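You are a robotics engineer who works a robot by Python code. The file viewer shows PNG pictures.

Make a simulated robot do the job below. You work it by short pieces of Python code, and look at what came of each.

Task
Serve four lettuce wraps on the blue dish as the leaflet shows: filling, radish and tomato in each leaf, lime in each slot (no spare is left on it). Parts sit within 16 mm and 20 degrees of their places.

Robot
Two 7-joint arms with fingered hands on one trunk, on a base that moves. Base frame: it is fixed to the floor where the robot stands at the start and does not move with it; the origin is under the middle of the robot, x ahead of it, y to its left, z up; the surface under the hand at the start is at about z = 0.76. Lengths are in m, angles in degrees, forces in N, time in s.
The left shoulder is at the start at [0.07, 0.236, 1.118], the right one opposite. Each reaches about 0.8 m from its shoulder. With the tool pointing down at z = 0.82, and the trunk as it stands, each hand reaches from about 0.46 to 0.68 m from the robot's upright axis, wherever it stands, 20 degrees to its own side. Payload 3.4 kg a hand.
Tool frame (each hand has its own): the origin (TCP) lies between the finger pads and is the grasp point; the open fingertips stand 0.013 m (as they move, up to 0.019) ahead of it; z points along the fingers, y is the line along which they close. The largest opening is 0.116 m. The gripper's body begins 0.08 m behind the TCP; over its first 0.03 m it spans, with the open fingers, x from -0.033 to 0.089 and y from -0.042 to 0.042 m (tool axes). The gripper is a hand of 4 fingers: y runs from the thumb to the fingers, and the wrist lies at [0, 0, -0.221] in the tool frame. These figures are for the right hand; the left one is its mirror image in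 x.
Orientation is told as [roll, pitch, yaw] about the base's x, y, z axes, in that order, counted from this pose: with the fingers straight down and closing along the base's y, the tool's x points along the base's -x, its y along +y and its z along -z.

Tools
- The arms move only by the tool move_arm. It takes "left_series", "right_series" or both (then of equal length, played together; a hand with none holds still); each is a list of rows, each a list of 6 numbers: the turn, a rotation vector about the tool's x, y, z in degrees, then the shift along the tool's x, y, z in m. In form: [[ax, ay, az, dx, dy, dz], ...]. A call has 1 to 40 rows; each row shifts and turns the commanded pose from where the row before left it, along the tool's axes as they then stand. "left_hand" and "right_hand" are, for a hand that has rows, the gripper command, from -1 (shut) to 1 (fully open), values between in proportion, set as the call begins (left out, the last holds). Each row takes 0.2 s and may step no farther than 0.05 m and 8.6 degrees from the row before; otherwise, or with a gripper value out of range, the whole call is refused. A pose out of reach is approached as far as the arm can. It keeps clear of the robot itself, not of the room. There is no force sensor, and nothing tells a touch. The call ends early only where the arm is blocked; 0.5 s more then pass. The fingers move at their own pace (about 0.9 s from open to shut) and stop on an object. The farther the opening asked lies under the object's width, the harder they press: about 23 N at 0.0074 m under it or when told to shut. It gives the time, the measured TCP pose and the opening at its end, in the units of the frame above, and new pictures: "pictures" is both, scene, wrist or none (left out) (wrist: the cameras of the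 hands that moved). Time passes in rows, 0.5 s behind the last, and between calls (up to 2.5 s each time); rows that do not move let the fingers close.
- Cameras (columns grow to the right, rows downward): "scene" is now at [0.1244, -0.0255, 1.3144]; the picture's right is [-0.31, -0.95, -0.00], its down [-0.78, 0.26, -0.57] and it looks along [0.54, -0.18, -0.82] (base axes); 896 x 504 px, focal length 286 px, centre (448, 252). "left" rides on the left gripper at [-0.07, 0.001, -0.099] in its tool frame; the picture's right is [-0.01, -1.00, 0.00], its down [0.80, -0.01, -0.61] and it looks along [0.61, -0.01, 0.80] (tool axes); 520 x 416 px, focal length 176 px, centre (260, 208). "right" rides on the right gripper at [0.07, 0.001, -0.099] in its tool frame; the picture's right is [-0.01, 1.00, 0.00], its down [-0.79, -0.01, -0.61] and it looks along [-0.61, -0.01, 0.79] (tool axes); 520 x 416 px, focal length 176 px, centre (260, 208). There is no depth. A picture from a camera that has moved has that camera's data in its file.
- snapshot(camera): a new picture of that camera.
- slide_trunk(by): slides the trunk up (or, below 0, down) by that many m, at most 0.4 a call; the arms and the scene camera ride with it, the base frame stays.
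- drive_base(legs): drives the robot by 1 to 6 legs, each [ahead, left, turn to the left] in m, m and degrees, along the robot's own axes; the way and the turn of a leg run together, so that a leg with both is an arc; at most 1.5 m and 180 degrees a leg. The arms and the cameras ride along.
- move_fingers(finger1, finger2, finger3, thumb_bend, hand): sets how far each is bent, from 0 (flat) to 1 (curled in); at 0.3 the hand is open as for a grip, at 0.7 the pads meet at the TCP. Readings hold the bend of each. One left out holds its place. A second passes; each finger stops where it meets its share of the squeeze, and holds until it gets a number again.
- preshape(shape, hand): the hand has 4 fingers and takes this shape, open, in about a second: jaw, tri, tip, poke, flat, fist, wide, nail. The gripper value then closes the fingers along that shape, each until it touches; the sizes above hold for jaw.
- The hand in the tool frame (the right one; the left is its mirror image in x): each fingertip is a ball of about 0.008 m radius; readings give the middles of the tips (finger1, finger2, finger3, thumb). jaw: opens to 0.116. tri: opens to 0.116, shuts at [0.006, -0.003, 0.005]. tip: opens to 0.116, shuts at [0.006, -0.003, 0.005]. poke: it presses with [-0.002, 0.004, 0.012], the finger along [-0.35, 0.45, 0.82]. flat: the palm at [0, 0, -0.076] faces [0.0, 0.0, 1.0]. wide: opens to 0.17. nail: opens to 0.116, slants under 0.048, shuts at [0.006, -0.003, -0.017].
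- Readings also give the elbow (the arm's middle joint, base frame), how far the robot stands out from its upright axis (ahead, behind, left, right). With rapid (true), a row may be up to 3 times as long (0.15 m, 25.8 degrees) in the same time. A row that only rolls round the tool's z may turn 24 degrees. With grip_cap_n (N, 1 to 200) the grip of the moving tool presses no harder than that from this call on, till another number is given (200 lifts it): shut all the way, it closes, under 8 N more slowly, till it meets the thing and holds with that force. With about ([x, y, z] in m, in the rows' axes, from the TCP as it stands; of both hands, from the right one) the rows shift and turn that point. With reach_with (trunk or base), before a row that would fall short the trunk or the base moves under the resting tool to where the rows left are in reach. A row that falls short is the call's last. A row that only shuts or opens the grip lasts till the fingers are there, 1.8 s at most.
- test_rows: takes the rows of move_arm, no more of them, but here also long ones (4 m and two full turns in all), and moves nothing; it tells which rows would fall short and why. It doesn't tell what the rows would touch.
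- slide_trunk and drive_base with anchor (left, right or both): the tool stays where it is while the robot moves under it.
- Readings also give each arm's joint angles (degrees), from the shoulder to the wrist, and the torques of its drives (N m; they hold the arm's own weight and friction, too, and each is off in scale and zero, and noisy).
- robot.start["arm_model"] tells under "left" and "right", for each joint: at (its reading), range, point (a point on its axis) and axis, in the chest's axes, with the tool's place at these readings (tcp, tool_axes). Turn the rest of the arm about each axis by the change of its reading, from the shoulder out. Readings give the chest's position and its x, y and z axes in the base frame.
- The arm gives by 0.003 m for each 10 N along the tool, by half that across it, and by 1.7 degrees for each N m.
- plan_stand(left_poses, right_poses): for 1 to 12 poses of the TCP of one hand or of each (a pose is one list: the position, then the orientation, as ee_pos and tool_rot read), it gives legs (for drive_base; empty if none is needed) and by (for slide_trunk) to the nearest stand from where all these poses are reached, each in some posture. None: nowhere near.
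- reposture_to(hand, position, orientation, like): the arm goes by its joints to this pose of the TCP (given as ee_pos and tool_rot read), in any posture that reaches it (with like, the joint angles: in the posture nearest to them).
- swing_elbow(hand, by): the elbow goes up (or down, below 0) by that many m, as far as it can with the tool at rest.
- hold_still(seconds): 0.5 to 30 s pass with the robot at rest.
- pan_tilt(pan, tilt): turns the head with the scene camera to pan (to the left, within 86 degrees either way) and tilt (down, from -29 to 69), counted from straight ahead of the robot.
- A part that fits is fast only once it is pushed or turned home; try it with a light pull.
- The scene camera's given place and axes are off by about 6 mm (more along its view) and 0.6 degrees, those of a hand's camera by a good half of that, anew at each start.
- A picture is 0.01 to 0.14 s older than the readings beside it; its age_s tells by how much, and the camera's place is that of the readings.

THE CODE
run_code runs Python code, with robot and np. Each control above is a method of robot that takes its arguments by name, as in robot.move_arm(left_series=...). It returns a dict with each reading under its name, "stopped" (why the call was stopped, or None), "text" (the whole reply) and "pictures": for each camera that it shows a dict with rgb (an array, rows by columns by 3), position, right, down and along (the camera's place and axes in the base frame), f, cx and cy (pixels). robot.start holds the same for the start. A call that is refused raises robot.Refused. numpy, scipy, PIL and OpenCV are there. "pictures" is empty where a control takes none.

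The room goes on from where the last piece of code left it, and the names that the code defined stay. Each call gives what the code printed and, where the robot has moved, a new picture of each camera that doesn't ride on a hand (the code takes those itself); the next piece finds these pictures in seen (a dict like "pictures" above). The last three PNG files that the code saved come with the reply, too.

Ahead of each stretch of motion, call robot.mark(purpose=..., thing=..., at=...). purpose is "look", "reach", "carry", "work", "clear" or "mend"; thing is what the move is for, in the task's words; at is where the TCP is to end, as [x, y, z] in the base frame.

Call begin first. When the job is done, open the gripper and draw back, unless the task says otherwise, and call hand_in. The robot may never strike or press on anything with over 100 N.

Request:
begin()

```text
The code runs in /workdir/runs/start0.
time_s: 0.0
left_ee_pos: [0.4077, -0.0495, 0.995]
left_tool_rot: [0.2, 0.1, 0.0]
left_finger_gap: 0.1159
left_shape: jaw
left_bend: [0.3, 0.3, 0.3, 0.3]
left_fingertips: [[-0.0186, 0.0664, 0.0055], [0.0192, 0.066, 0.0049], [0.0188, -0.066, 0.0052], [-0.0189, -0.0664, 0.0043]]
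left_joint angles: [88.7, 5.4, -71.4, 89.4, -91.7, 108.4, -6.5]
left_joint torques: [10.34, 0.49, 7.38, 0.37, -0.13, -0.03, -0.05]
left_elbow: [0.344, 0.2364, 1.1201]
right_ee_pos: [0.3064, -0.4395, 1.0031]
right_tool_rot: [0.0, 0.0, -0.2]
right_finger_gap: 0.1158
right_shape: jaw
right_bend: [0.3, 0.3, 0.3, 0.3]
right_fingertips: [[0.0192, 0.066, 0.005], [-0.0186, 0.0662, 0.0055], [-0.019, -0.0668, 0.0054], [0.0192, -0.0668, 0.0058]]
right_joint angles: [24.2, 140.0, -30.7, 122.9, -49.3, 70.4, 91.4]
right_joint torques: [2.62, 7.88, 2.74, -3.78, 0.04, 0.08, 0.04]
right_elbow: [0.0087, -0.4232, 1.312]
trunk travel left (down, up): [-0.625, 0.315]
robot x, y, heading: [0.0, -0.0015, -0.0]
stands out: [0.504, 0.263, 0.298, 0.516]
chest position: [0.0026, -0.0021, 1.1186]
chest axes: [[1.0, 0.0, -0.002], [0.0, 1.0, 0.0015], [0.002, -0.0015, 1.0]]
head pan, tilt: [-18.1, 55.0]
at 0 s; pictures: scene
```

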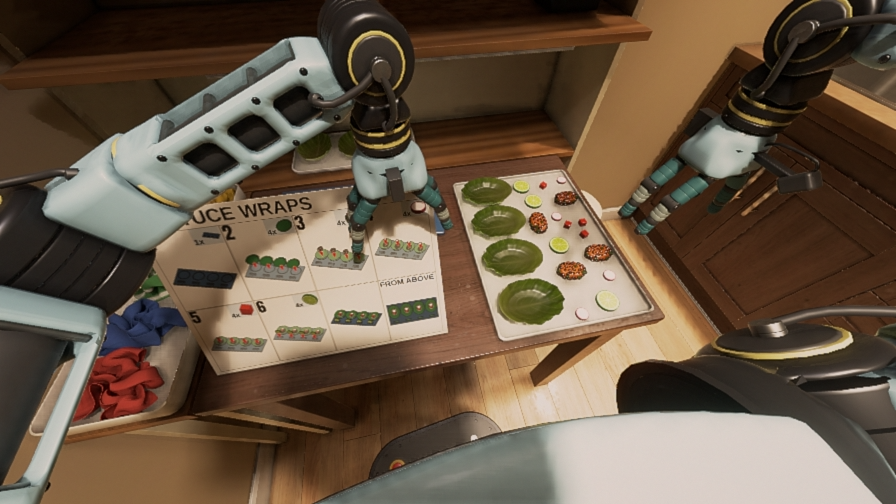

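```python
from PIL import Image
import cv2, json
print(robot.start.keys())
print(robot.start['arm_model'])
def save(p,name,scale=1,crop=None):
    im=Image.fromarray(p['rgb'])
    if crop: im=im.crop(crop)
    if scale!=1: im=im.resize((int(im.width*scale),int(im.height*scale)),Image.LANCZOS)
    im.save(name)
S0=robot.snapshot(camera='scene')
print(S0.keys())
S0=S0['pictures']['scene']
L0=robot.snapshot(camera='left')['pictures']['left']
R0=robot.snapshot(camera='right')['pictures']['right']
for p in (S0,L0,R0): print({k:v for k,v in p.items() if k!='rgb'})
save(S0,'s0.png',3,(140,130,690,400));save(L0,'l0.png',2);save(R0,'r0.png',2)
```

```text
dict_keys(['stopped', 'text', 'time_s', 'left_ee_pos', 'left_tool_rot', 'left_finger_gap', 'left_shape', 'left_bend', 'left_fingertips', 'left_joint angles', 'left_joint torques', 'left_elbow', 'right_ee_pos', 'right_tool_rot', 'right_finger_gap', 'right_shape', 'right_bend', 'right_fingertips', 'right_joint angles', 'right_joint torques', 'right_elbow', 'trunk travel left (down, up)', 'robot x, y, heading', 'stands out', 'chest position', 'chest axes', 'head pan, tilt', 'pictures', 'arm_model'])
{'left': {'at': [88.68, 5.43, -71.38, 89.36, -91.67, 108.45, -6.54], 'range': [[-66.0, 170.0], [-23.0, 147.0], [-147.0, 147.0], [2.0, 144.0], [-164.0, 164.0], [-115.0, 115.0], [-172.0, 172.0]], 'point': [[0.0678, 0.1709, 0.0], [0.0678, 0.2378, -0.0001], [0.1494, 0.2456, -0.0019], [0.3428, 0.2366, 0.0032], [0.3817, 0.1482, 0.0334], [0.4039, -0.0462, 0.0992], [0.4041, -0.0463, 0.0442]], 'axis': [[0.0, -1.0, 0.0015], [0.0211, 0.0015, 0.9998], [-0.9953, -0.0946, 0.0212], [0.0102, -0.3193, -0.9476], [-0.1075, 0.9418, -0.3185], [0.9934, 0.1144, 0.0029], [-0.0031, 0.0018, 1.0]], 'slides': [False, False, False, False, False, False, False], 'tcp':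 [0.4046, -0.0466, -0.1222], 'tool_axes': [[-1.0, -0.0006, -0.0031], [-0.0006, 1.0, -0.0018], [0.0031, -0.0018, -1.0]]}, 'right': {'at': [24.22, 140.03, -30.68, 122.92, -49.27, 70.4, 91.38], 'range': [[-66.0, 170.0], [-23.0, 147.0], [-147.0, 147.0], [2.0, 144.0], [-164.0, 164.0], [-115.0, 115.0], [-172.0, 172.0]], 'point': [[0.0678, -0.1675, 0.0005], [0.0678, -0.2344, 0.0006], [0.0419, -0.287, 0.058], [0.0077, -0.421, 0.1935], [0.106, -0.4405, 0.1789], [0.3006, -0.4364, 0.1102], [0.3008, -0.4365, 0.0552]], 'axis': [[0.0, -1.0, 0.0015], [-0.9112, -0.0006, -0.4121], [-0.3158, -0.6413, 0.6993], [0.2373, 0.6602, 0.7126], [0.9428, 0.0203, -0.3327], [-0.0226, 0.9997, -0.0031], [0.0029, -0.0031, -1.0]], 'slides': [False, False, False, False, False, False, False], 'tcp': [0.3012, -0.437, -0.1112], 'tool_axes': [[-1.0, 0.0015, -0.0029], [0.0015, 1.0, -0.0031], [0.0029, -0.0031, -1.0]]}}
dict_keys(['stopped', 'text', 'taken', 'pictures'])
{'position': array([ 0.1244, -0.0255,  1.3144]), 'right': array([-3.111e-01, -9.504e-01, -8.000e-04]), 'down': array([-0.7792,  0.2556, -0.5722]), 'along': array([ 0.544 , -0.1774, -0.8201]), 'f': 286.2, 'cx': 448.0, 'cy': 252.0, 'age_s': 0.028}
{'position': array([ 0.4785, -0.0481,  1.0925]), 'right': array([ 0.0078, -1.    , -0.0028]), 'down': array([-0.7945, -0.0079,  0.6073]), 'along': array([-0.6072, -0.0025, -0.7945]), 'f': 175.5, 'cx': 260.0, 'cy': 208.0, 'age_s': 0.039}
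{'position': array([ 0.2339, -0.4398,  1.1019]), 'right': array([ 1.000e-02,  9.999e-01, -3.000e-04]), 'down': array([ 0.7953, -0.0077,  0.6062]), 'along': array([ 0.6062, -0.0063, -0.7953]), 'f': 175.5, 'cx': 260.0, 'cy': 208.0, 'age_s': 0.028}
at 0 s; pictures: s0.png, l0.png, r0.png
```

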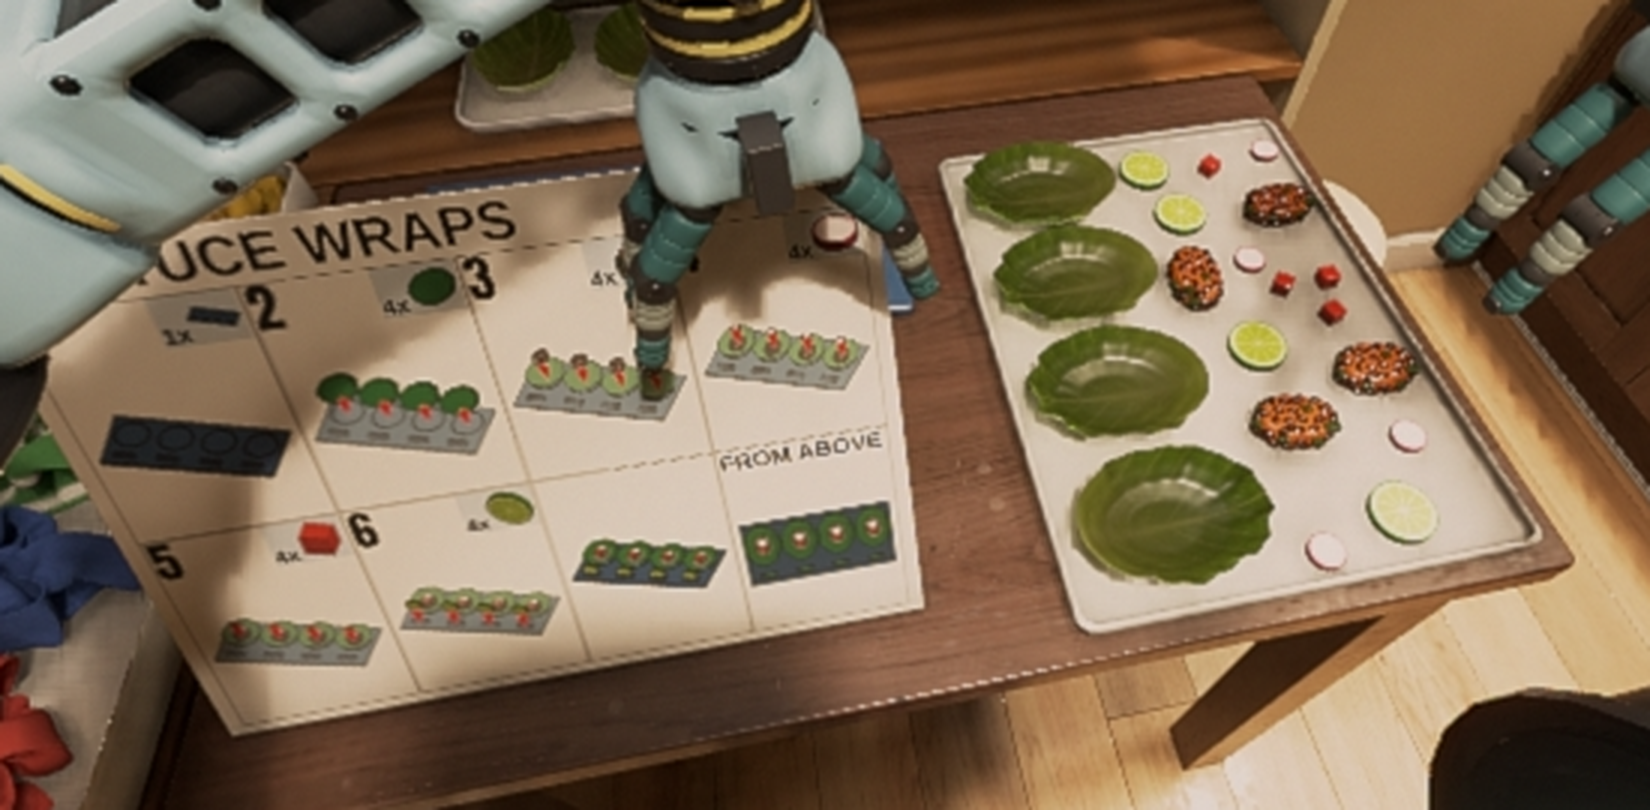

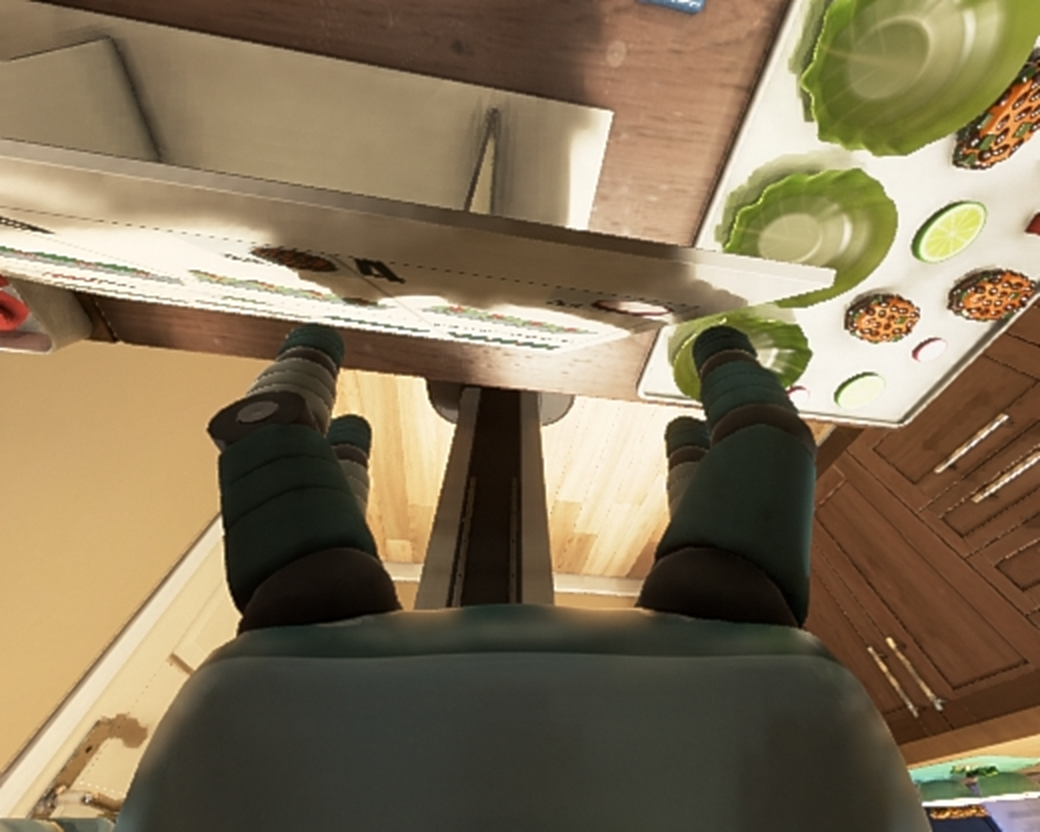

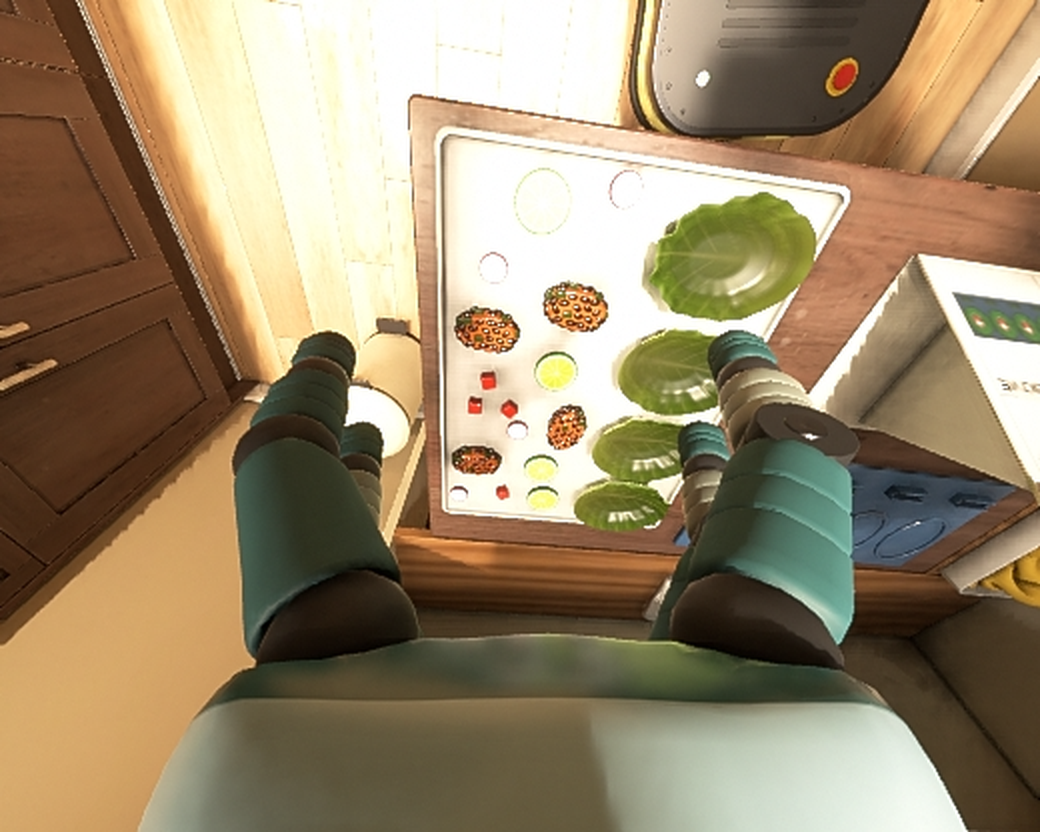

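```python
def ray(p,u,v):
    d=p['along']+p['right']*(u-p['cx'])/p['f']+p['down']*(v-p['cy'])/p['f']
    return d/np.linalg.norm(d)
def bp(p,u,v,z):
    d=ray(p,u,v); return p['position']+d*(z-p['position'][2])/d[2]
def proj(p,X):
    d=np.asarray(X)-p['position']; w=d@p['along']
    return np.array([p['cx']+p['f']*(d@p['right'])/w,p['cy']+p['f']*(d@p['down'])/w]).T
def tri(obs):
    A=np.zeros((3,3));b=np.zeros(3)
    for p,u,v in obs:
        d=ray(p,u,v);M=np.eye(3)-np.outer(d,d);A+=M;b+=M@p['position']
    X=np.linalg.solve(A,b)
    return X.round(4),[np.round(proj(p,X)-[u,v],1).tolist() for p,u,v in obs]
def sc(u,v): return (S0,140+u/3,130+v/3)
def rc(u,v): return (R0,u/2,v/2)
def lc(u,v): return (L0,u/2,v/2)
print('radish1',tri([sc(1326,551),rc(626,188)]))
print('lime1',tri([sc(1403,511),rc(542,201),lc(860,390)]))
print('radish2',tri([sc(1407,436),rc(493,267),lc(930,349)]))
print('lime2',tri([sc(1257,345),rc(556,371),lc(949,231)]))
print('radish4',tri([sc(1264,150),rc(458,494)]))
print('lime4',tri([sc(1143,169),rc(542,498)]))
print('leaflet BR',tri([sc(924,607),rc(918,255),lc(556,349)]))
print('table corner',tri([sc(1574,560),rc(413,96)]))
print('leaflet TR',tri([sc(868,160),lc(835,272)]))
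save(S0,'a.png',6,(150,185,310,380));save(S0,'b.png',6,(295,185,455,380));save(R0,'c.png',6,(320,110,520,320))
```

```text
radish1 (array([ 0.2592, -0.3551,  0.766 ]), [[-0.3, -0.4], [-0.0, -0.6]])
lime1 (array([ 0.2683, -0.4229,  0.7663]), [[-0.2, -0.5], [-0.4, -0.0], [-0.7, 0.3]])
radish2 (array([ 0.3189, -0.4651,  0.7652]), [[0.4, -0.6], [0.1, -0.4], [-0.7, -0.2]])
lime2 (array([ 0.4265, -0.4022,  0.7669]), [[0.3, -0.7], [0.1, -0.5], [-0.8, -0.1]])
radish4 (array([ 0.6326, -0.5337,  0.7612]), [[0.2, -1.0], [0.3, -1.0]])
lime4 (array([ 0.6435, -0.411 ,  0.7614]), [[0.1, -0.7], [0.1, -0.7]])
leaflet BR (array([ 0.3115, -0.0848,  0.7619]), [[-0.7, -1.8], [-0.9, -1.4], [-0.5, 0.8]])
table corner (array([ 0.2024, -0.5177,  0.757 ]), [[-0.2, -0.1], [-0.1, -0.3]])
leaflet TR (array([ 0.4575, -0.1073,  1.016 ]), [[2.0, -2.7], [-16.2, 2.2]])
at 0 s; pictures: a.png, b.png, c.png
```

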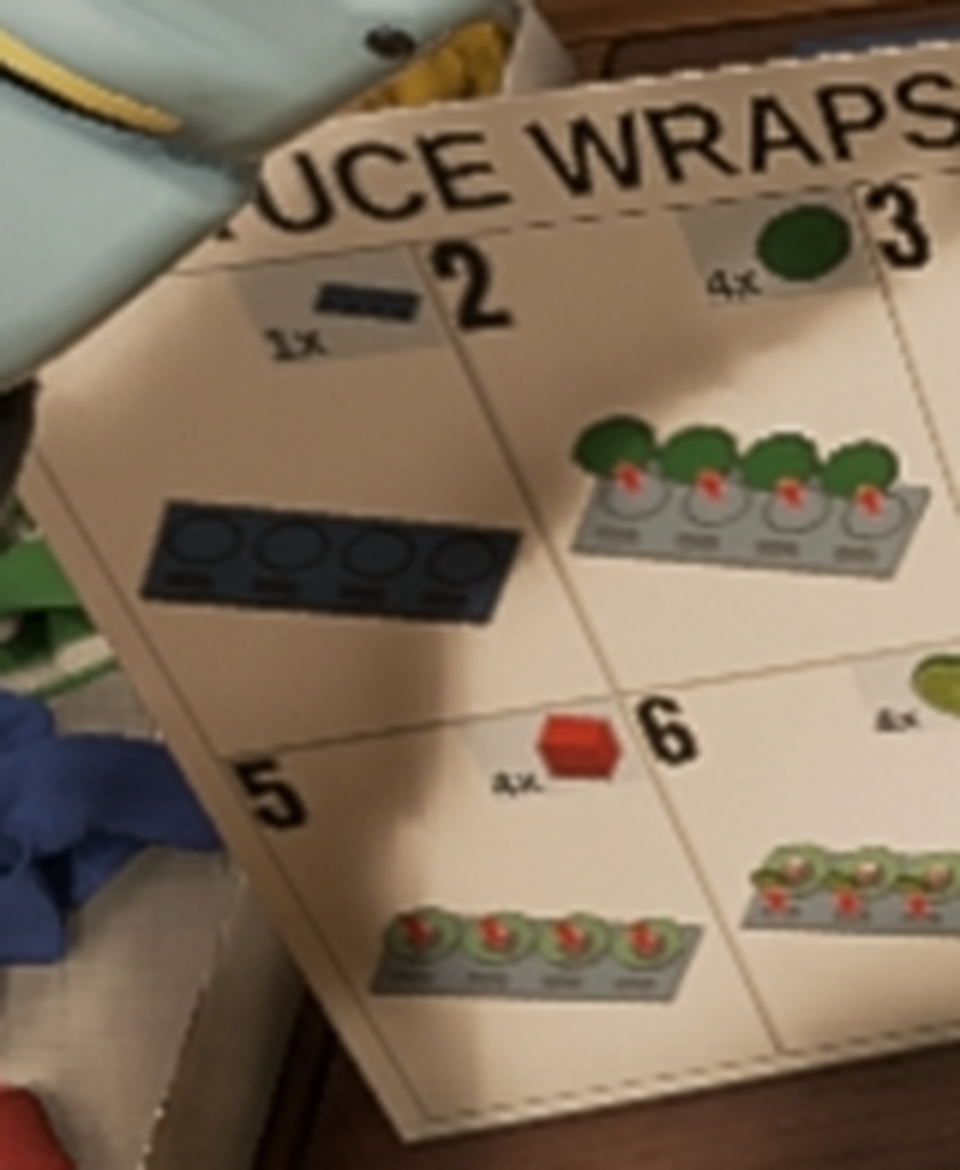

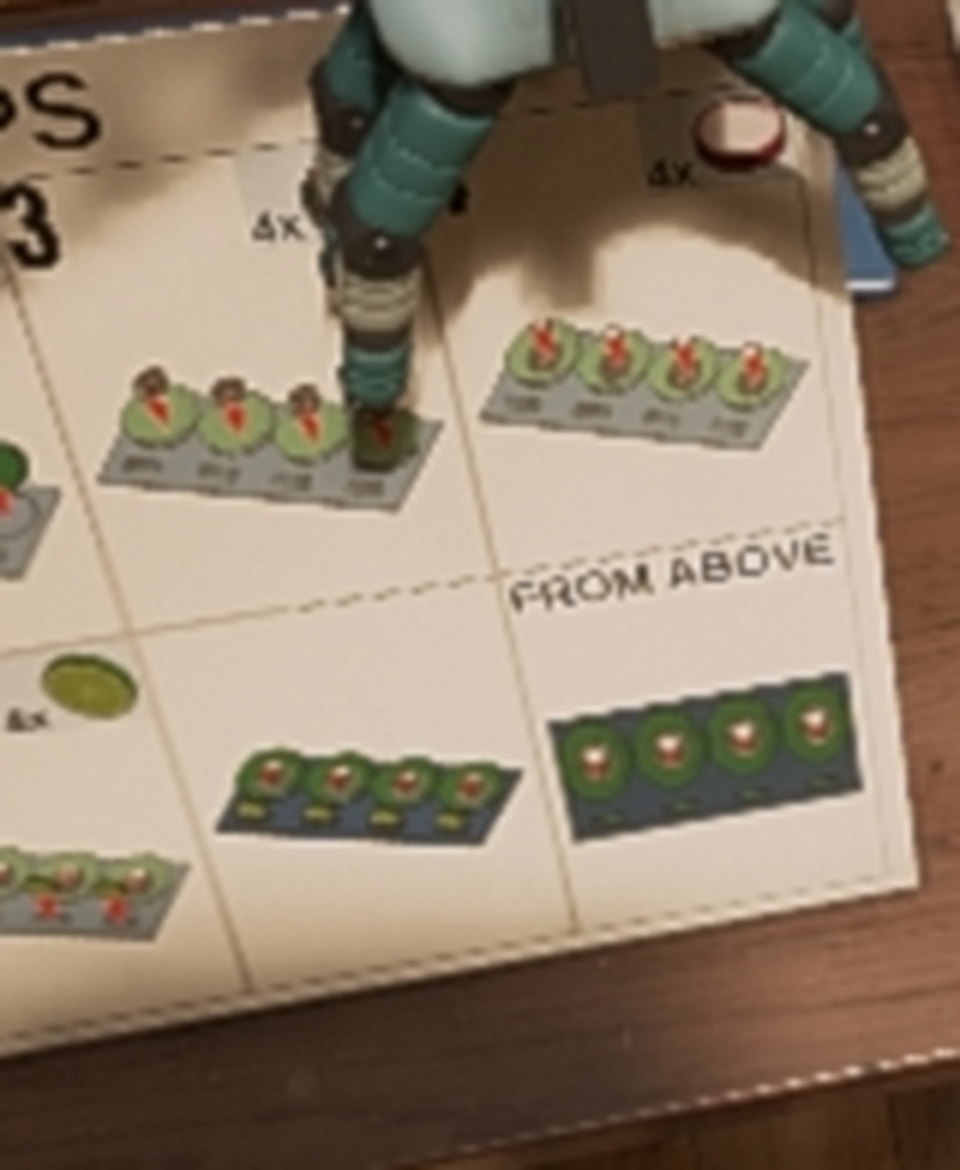

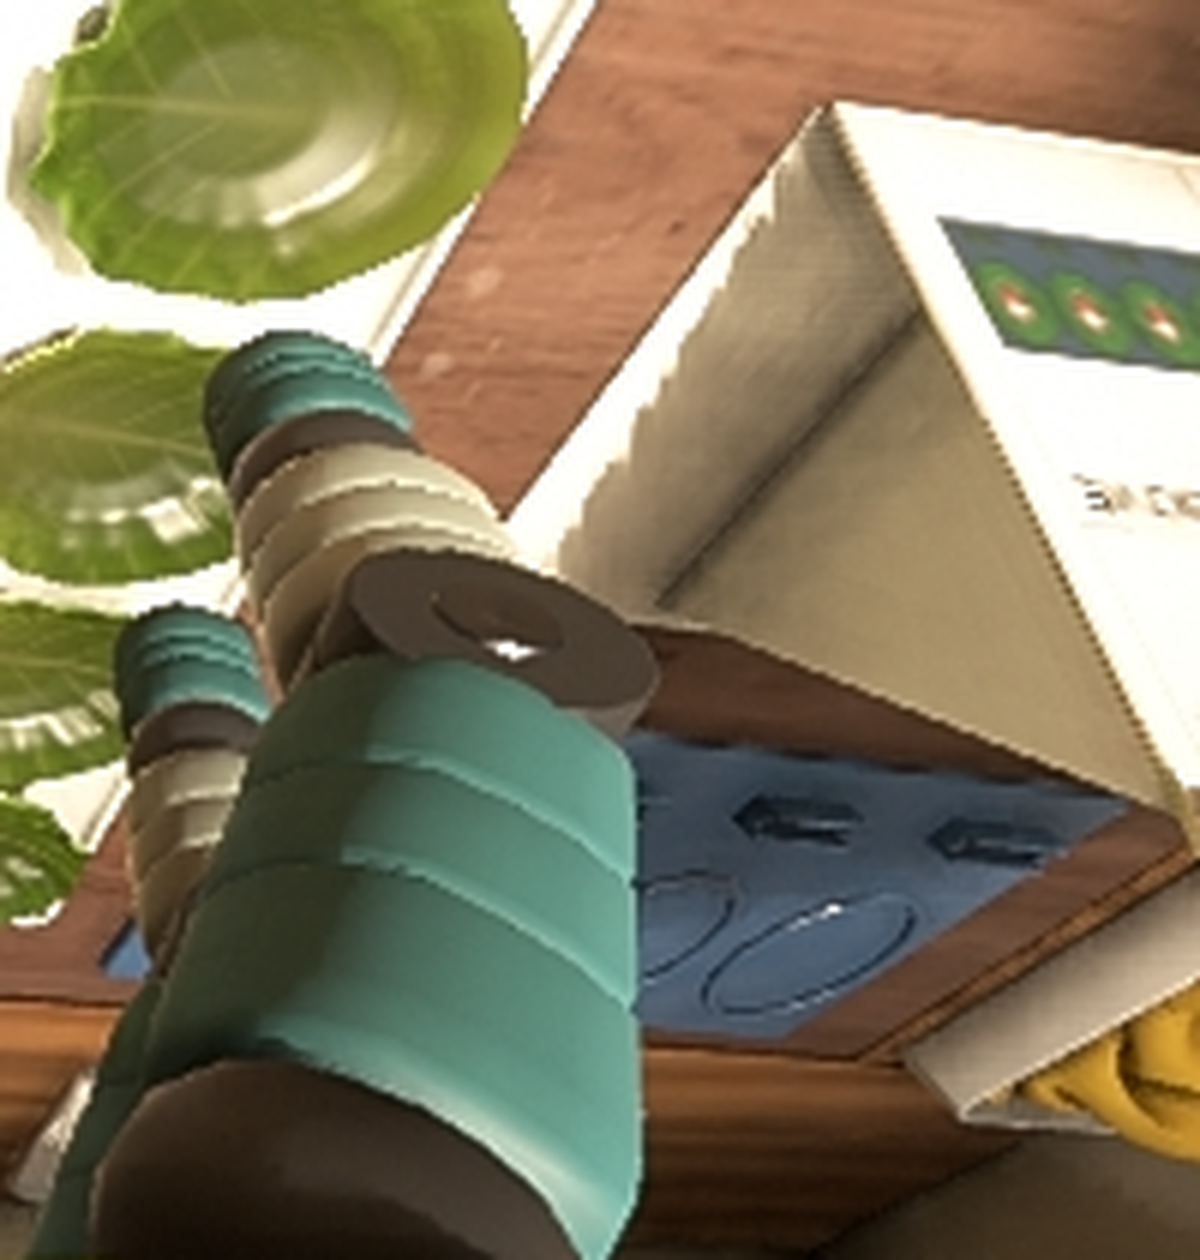

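```python
def ortho(p,x0,x1,y0,y1,z,res=0.0006,grid=0.05):
    xs=np.arange(x1,x0,-res); ys=np.arange(y1,y0,-res)
    Y,X=np.meshgrid(ys,xs)
    P=np.stack([X,Y,np.full_like(X,z)],-1).reshape(-1,3)
    d=P-p['position']; w=d@p['along']
    u=(p['cx']+p['f']*(d@p['right'])/w).reshape(X.shape).astype(np.float32)
    v=(p['cy']+p['f']*(d@p['down'])/w).reshape(X.shape).astype(np.float32)
    u[w.reshape(X.shape)<=0]=-10
    im=cv2.remap(p['rgb'],u-0.5,v-0.5,cv2.INTER_CUBIC)
    if grid:
        for x in np.arange(np.ceil(x0/grid)*grid,x1,grid):
            r=int(round((x1-x)/res)); cv2.putText(im,'%.2f'%x,(0,r),0,0.45,(255,255,0),1)
            for y in np.arange(np.ceil(y0/grid)*grid,y1,grid):
                c=int(round((y1-y)/res)); cv2.drawMarker(im,(c,r),(0,255,255),0,7,1)
        for y in np.arange(np.ceil(y0/grid)*grid,y1,grid):
            c=int(round((y1-y)/res)); cv2.putText(im,'%.2f'%y,(c-18,12),0,0.45,(255,255,0),1)
    return im
Image.fromarray(ortho(S0,0.15,0.9,-0.65,0.4,0.762,0.0007)).save('a.png')
Image.fromarray(ortho(R0,0.15,0.9,-0.65,0.4,0.762,0.0007)).save('b.png')
BL=bp(S0,218.7,374.3,0.762);BR=bp(S0,448,332.3,0.762)
print(BL,BR,np.linalg.norm(BL-BR),np.degrees(np.arctan2(*(BL-BR)[[1,0]])))
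for uv in [(612,112),(0,0),(493,110),(112,38),(835,272),(0,140),(0,158),(820,285),(700,12),(640,0)]:
    print(uv,bp(L0,uv[0]/2,uv[1]/2,0.762).round(3))
save(S0,'c.png',2)
```

```text
[0.36337037 0.33443749 0.762     ] [ 0.30768624 -0.08503302  0.762     ] 0.423150360962515 82.43827596056157
(612, 112) [ 0.499 -0.113  0.762]
(0, 0) [0.549 0.278 0.762]
(493, 110) [ 0.5   -0.028  0.762]
(112, 38) [0.533 0.219 0.762]
(835, 272) [ 0.392 -0.331  0.762]
(0, 140) [0.48  0.339 0.762]
(0, 158) [0.469 0.349 0.762]
(820, 285) [ 0.38  -0.324  0.762]
(700, 12) [ 0.547 -0.16   0.762]
(640, 0) [ 0.552 -0.121  0.762]
at 0 s; pictures: a.png, b.png, c.png
```

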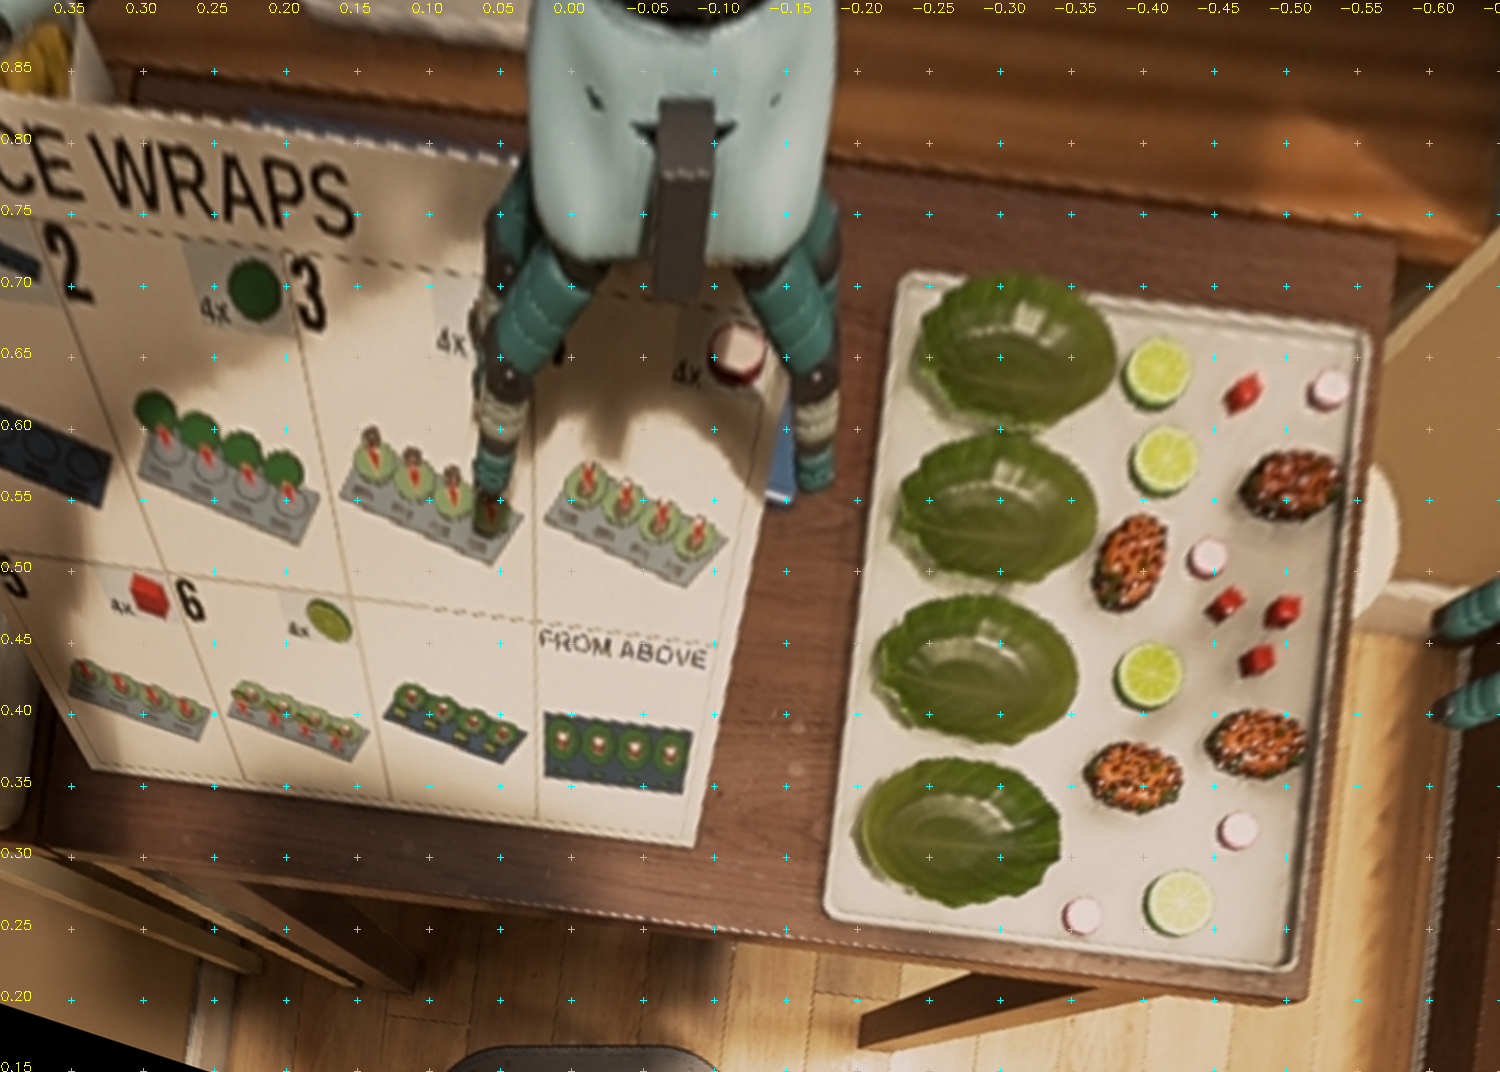

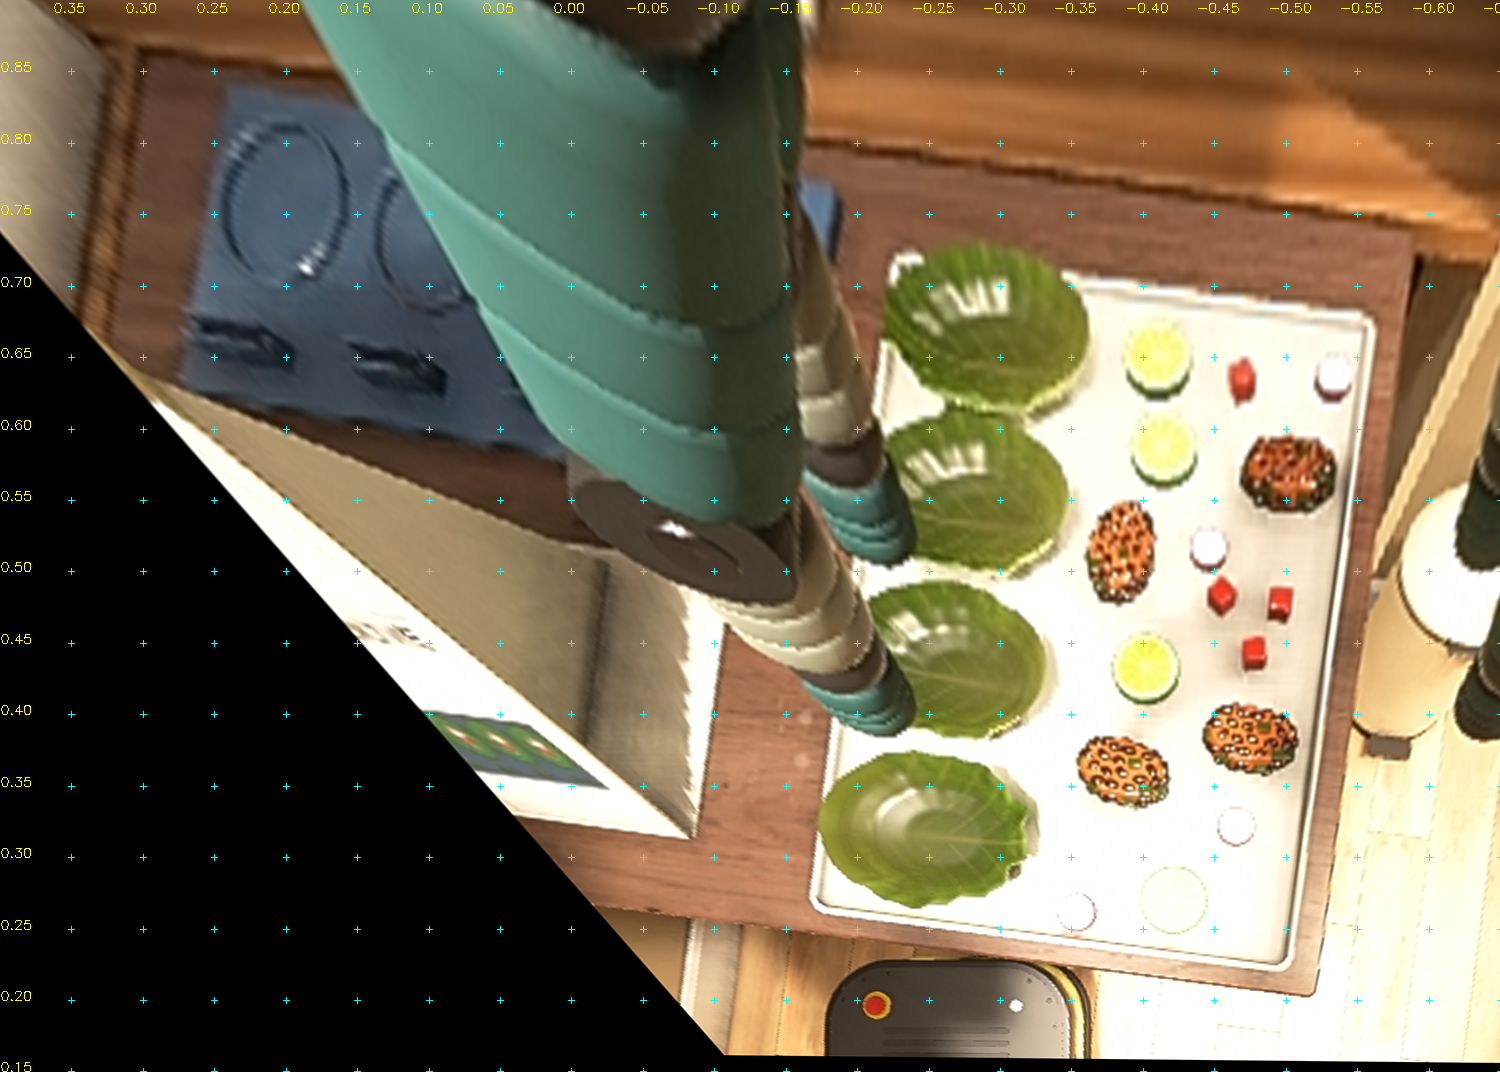

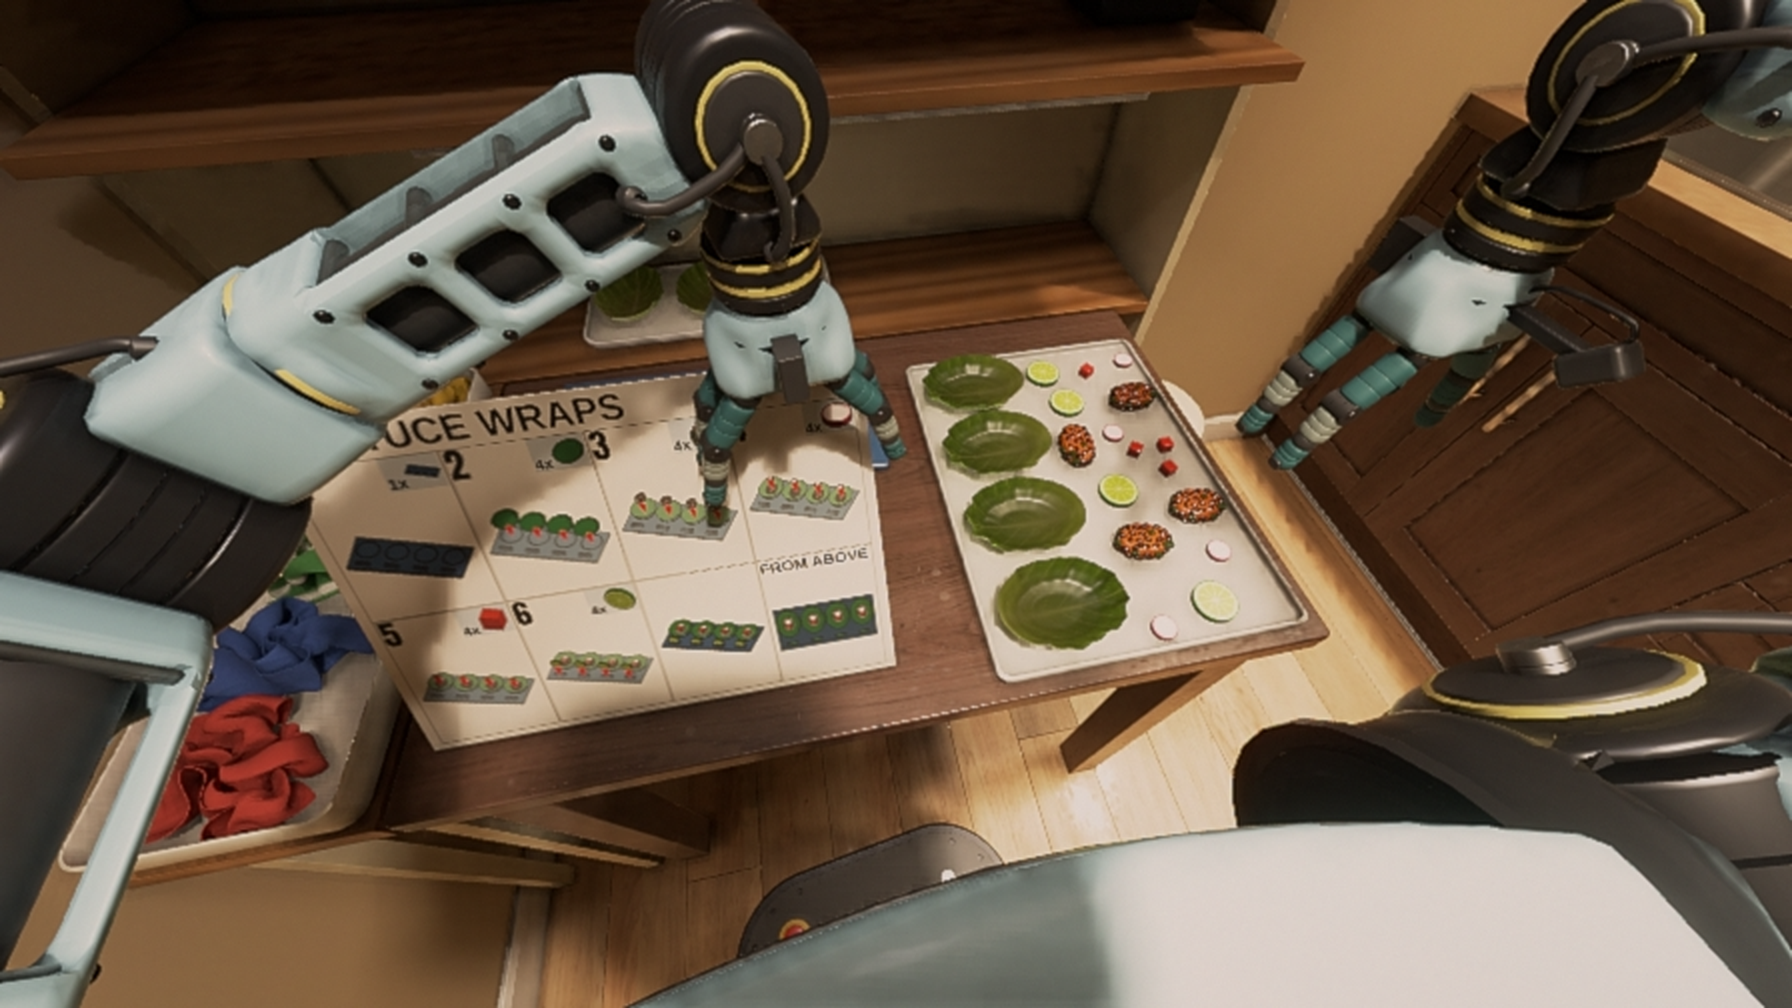

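```python
def avg(cam,n=8):
    ps=[robot.snapshot(camera=cam)['pictures'][cam] for i in range(n)]
    p=dict(ps[0]); p['rgb']=np.clip(np.mean([q['rgb'].astype(float) for q in ps],0)+0.5,0,255).astype(np.uint8); return p
S0a=avg('scene',8)
def rect(p,O,ex,ey,w,h,res):
    a=np.arange(0,w,res); b=np.arange(h,0,-res)
    A,B=np.meshgrid(a,b)
    P=O+A[...,None]*ex+B[...,None]*ey
    d=P-p['position']; ww=d@p['along']
    u=(p['cx']+p['f']*(d@p['right'])/ww).astype(np.float32)
    v=(p['cy']+p['f']*(d@p['down'])/ww).astype(np.float32)
    return cv2.remap(p['rgb'],u-0.5,v-0.5,cv2.INTER_LANCZOS4)
lex=(BR-BL)/np.linalg.norm(BR-BL); fw=np.array([-lex[1],lex[0],0]); print(lex,fw)
ley=fw*0.5+np.array([0,0,0.866])
Image.fromarray(rect(S0a,BL-0.01*lex-0.01*ley,lex,ley,0.44,0.32,0.0003)).save('a.png')
Image.fromarray(rect(S0a,BL+0.21*lex+0.02*ley,lex,ley,0.21,0.08,0.00012)).save('b.png')
R0a=avg('right',6)
Image.fromarray(rect(R0a,BL+0.30*lex+0.02*ley,lex,ley,0.12,0.08,0.00012)).save('c.png')
for uv in [(428,385),(573,400),(440,420),(560,422)]:
    print(uv,[bp(L0,uv[0]/2,uv[1]/2,z).round(3) for z in (0.1,0.2,0.3)])
for uv in [(640,110),(700,135),(810,133),(880,85),(925,10),(640,0),(843,76),(703,78)]:
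    print(uv,[bp(R0,uv[0]/2,uv[1]/2,z).round(3) for z in (0.1,0.2,0.3)])
print('estop',tri([(S0,795/2,931/2),rc(843,76)]),'lamp',tri([(S0,948/2,876/2),rc(703,78)]))
```

```text
[-0.13159419 -0.99130367  0.        ] [ 0.99130367 -0.13159419  0.        ]
(428, 385) [array([-0.153,  0.257,  0.1  ]), array([-0.089,  0.226,  0.2  ]), array([-0.026,  0.195,  0.3  ])]
(573, 400) [array([-0.209, -0.233,  0.1  ]), array([-0.14 , -0.214,  0.2  ]), array([-0.07 , -0.196,  0.3  ])]
(440, 420) [array([-0.301,  0.236,  0.1  ]), array([-0.222,  0.207,  0.2  ]), array([-0.144,  0.179,  0.3  ])]
(560, 422) [array([-0.306, -0.196,  0.1  ]), array([-0.227, -0.181,  0.2  ]), array([-0.148, -0.166,  0.3  ])]
(640, 110) [array([ 0.171, -0.181,  0.1  ]), array([ 0.177, -0.207,  0.2  ]), array([ 0.183, -0.232,  0.3  ])]
(700, 135) [array([ 0.214, -0.039,  0.1  ]), array([ 0.216, -0.079,  0.2  ]), array([ 0.218, -0.119,  0.3  ])]
(810, 133) [array([0.213, 0.205, 0.1  ]), array([0.215, 0.14 , 0.2  ]), array([0.217, 0.076, 0.3  ])]
(880, 85) [array([0.136, 0.312, 0.1  ]), array([0.146, 0.237, 0.2  ]), array([0.156, 0.162, 0.3  ])]
(925, 10) [array([0.032, 0.334, 0.1  ]), array([0.052, 0.257, 0.2  ]), array([0.072, 0.18 , 0.3  ])]
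(640, 0) [array([ 0.014, -0.212,  0.1  ]), array([ 0.036, -0.234,  0.2  ]), array([ 0.058, -0.257,  0.3  ])]
(843, 76) [array([0.122, 0.228, 0.1  ]), array([0.133, 0.161, 0.2  ]), array([0.144, 0.094, 0.3  ])]
(703, 78) [array([ 0.122, -0.06 ,  0.1  ]), array([ 0.133, -0.098,  0.2  ]), array([ 0.144, -0.136,  0.3  ])]
estop (array([0.1389, 0.1291, 0.2483]), [[0.1, 0.2], [-0.1, 0.3]]) lamp (array([ 0.135 , -0.1131,  0.2379]), [[-0.4, -0.7], [0.0, -0.8]])
at 0 s; pictures: a.png, b.png, c.png
```

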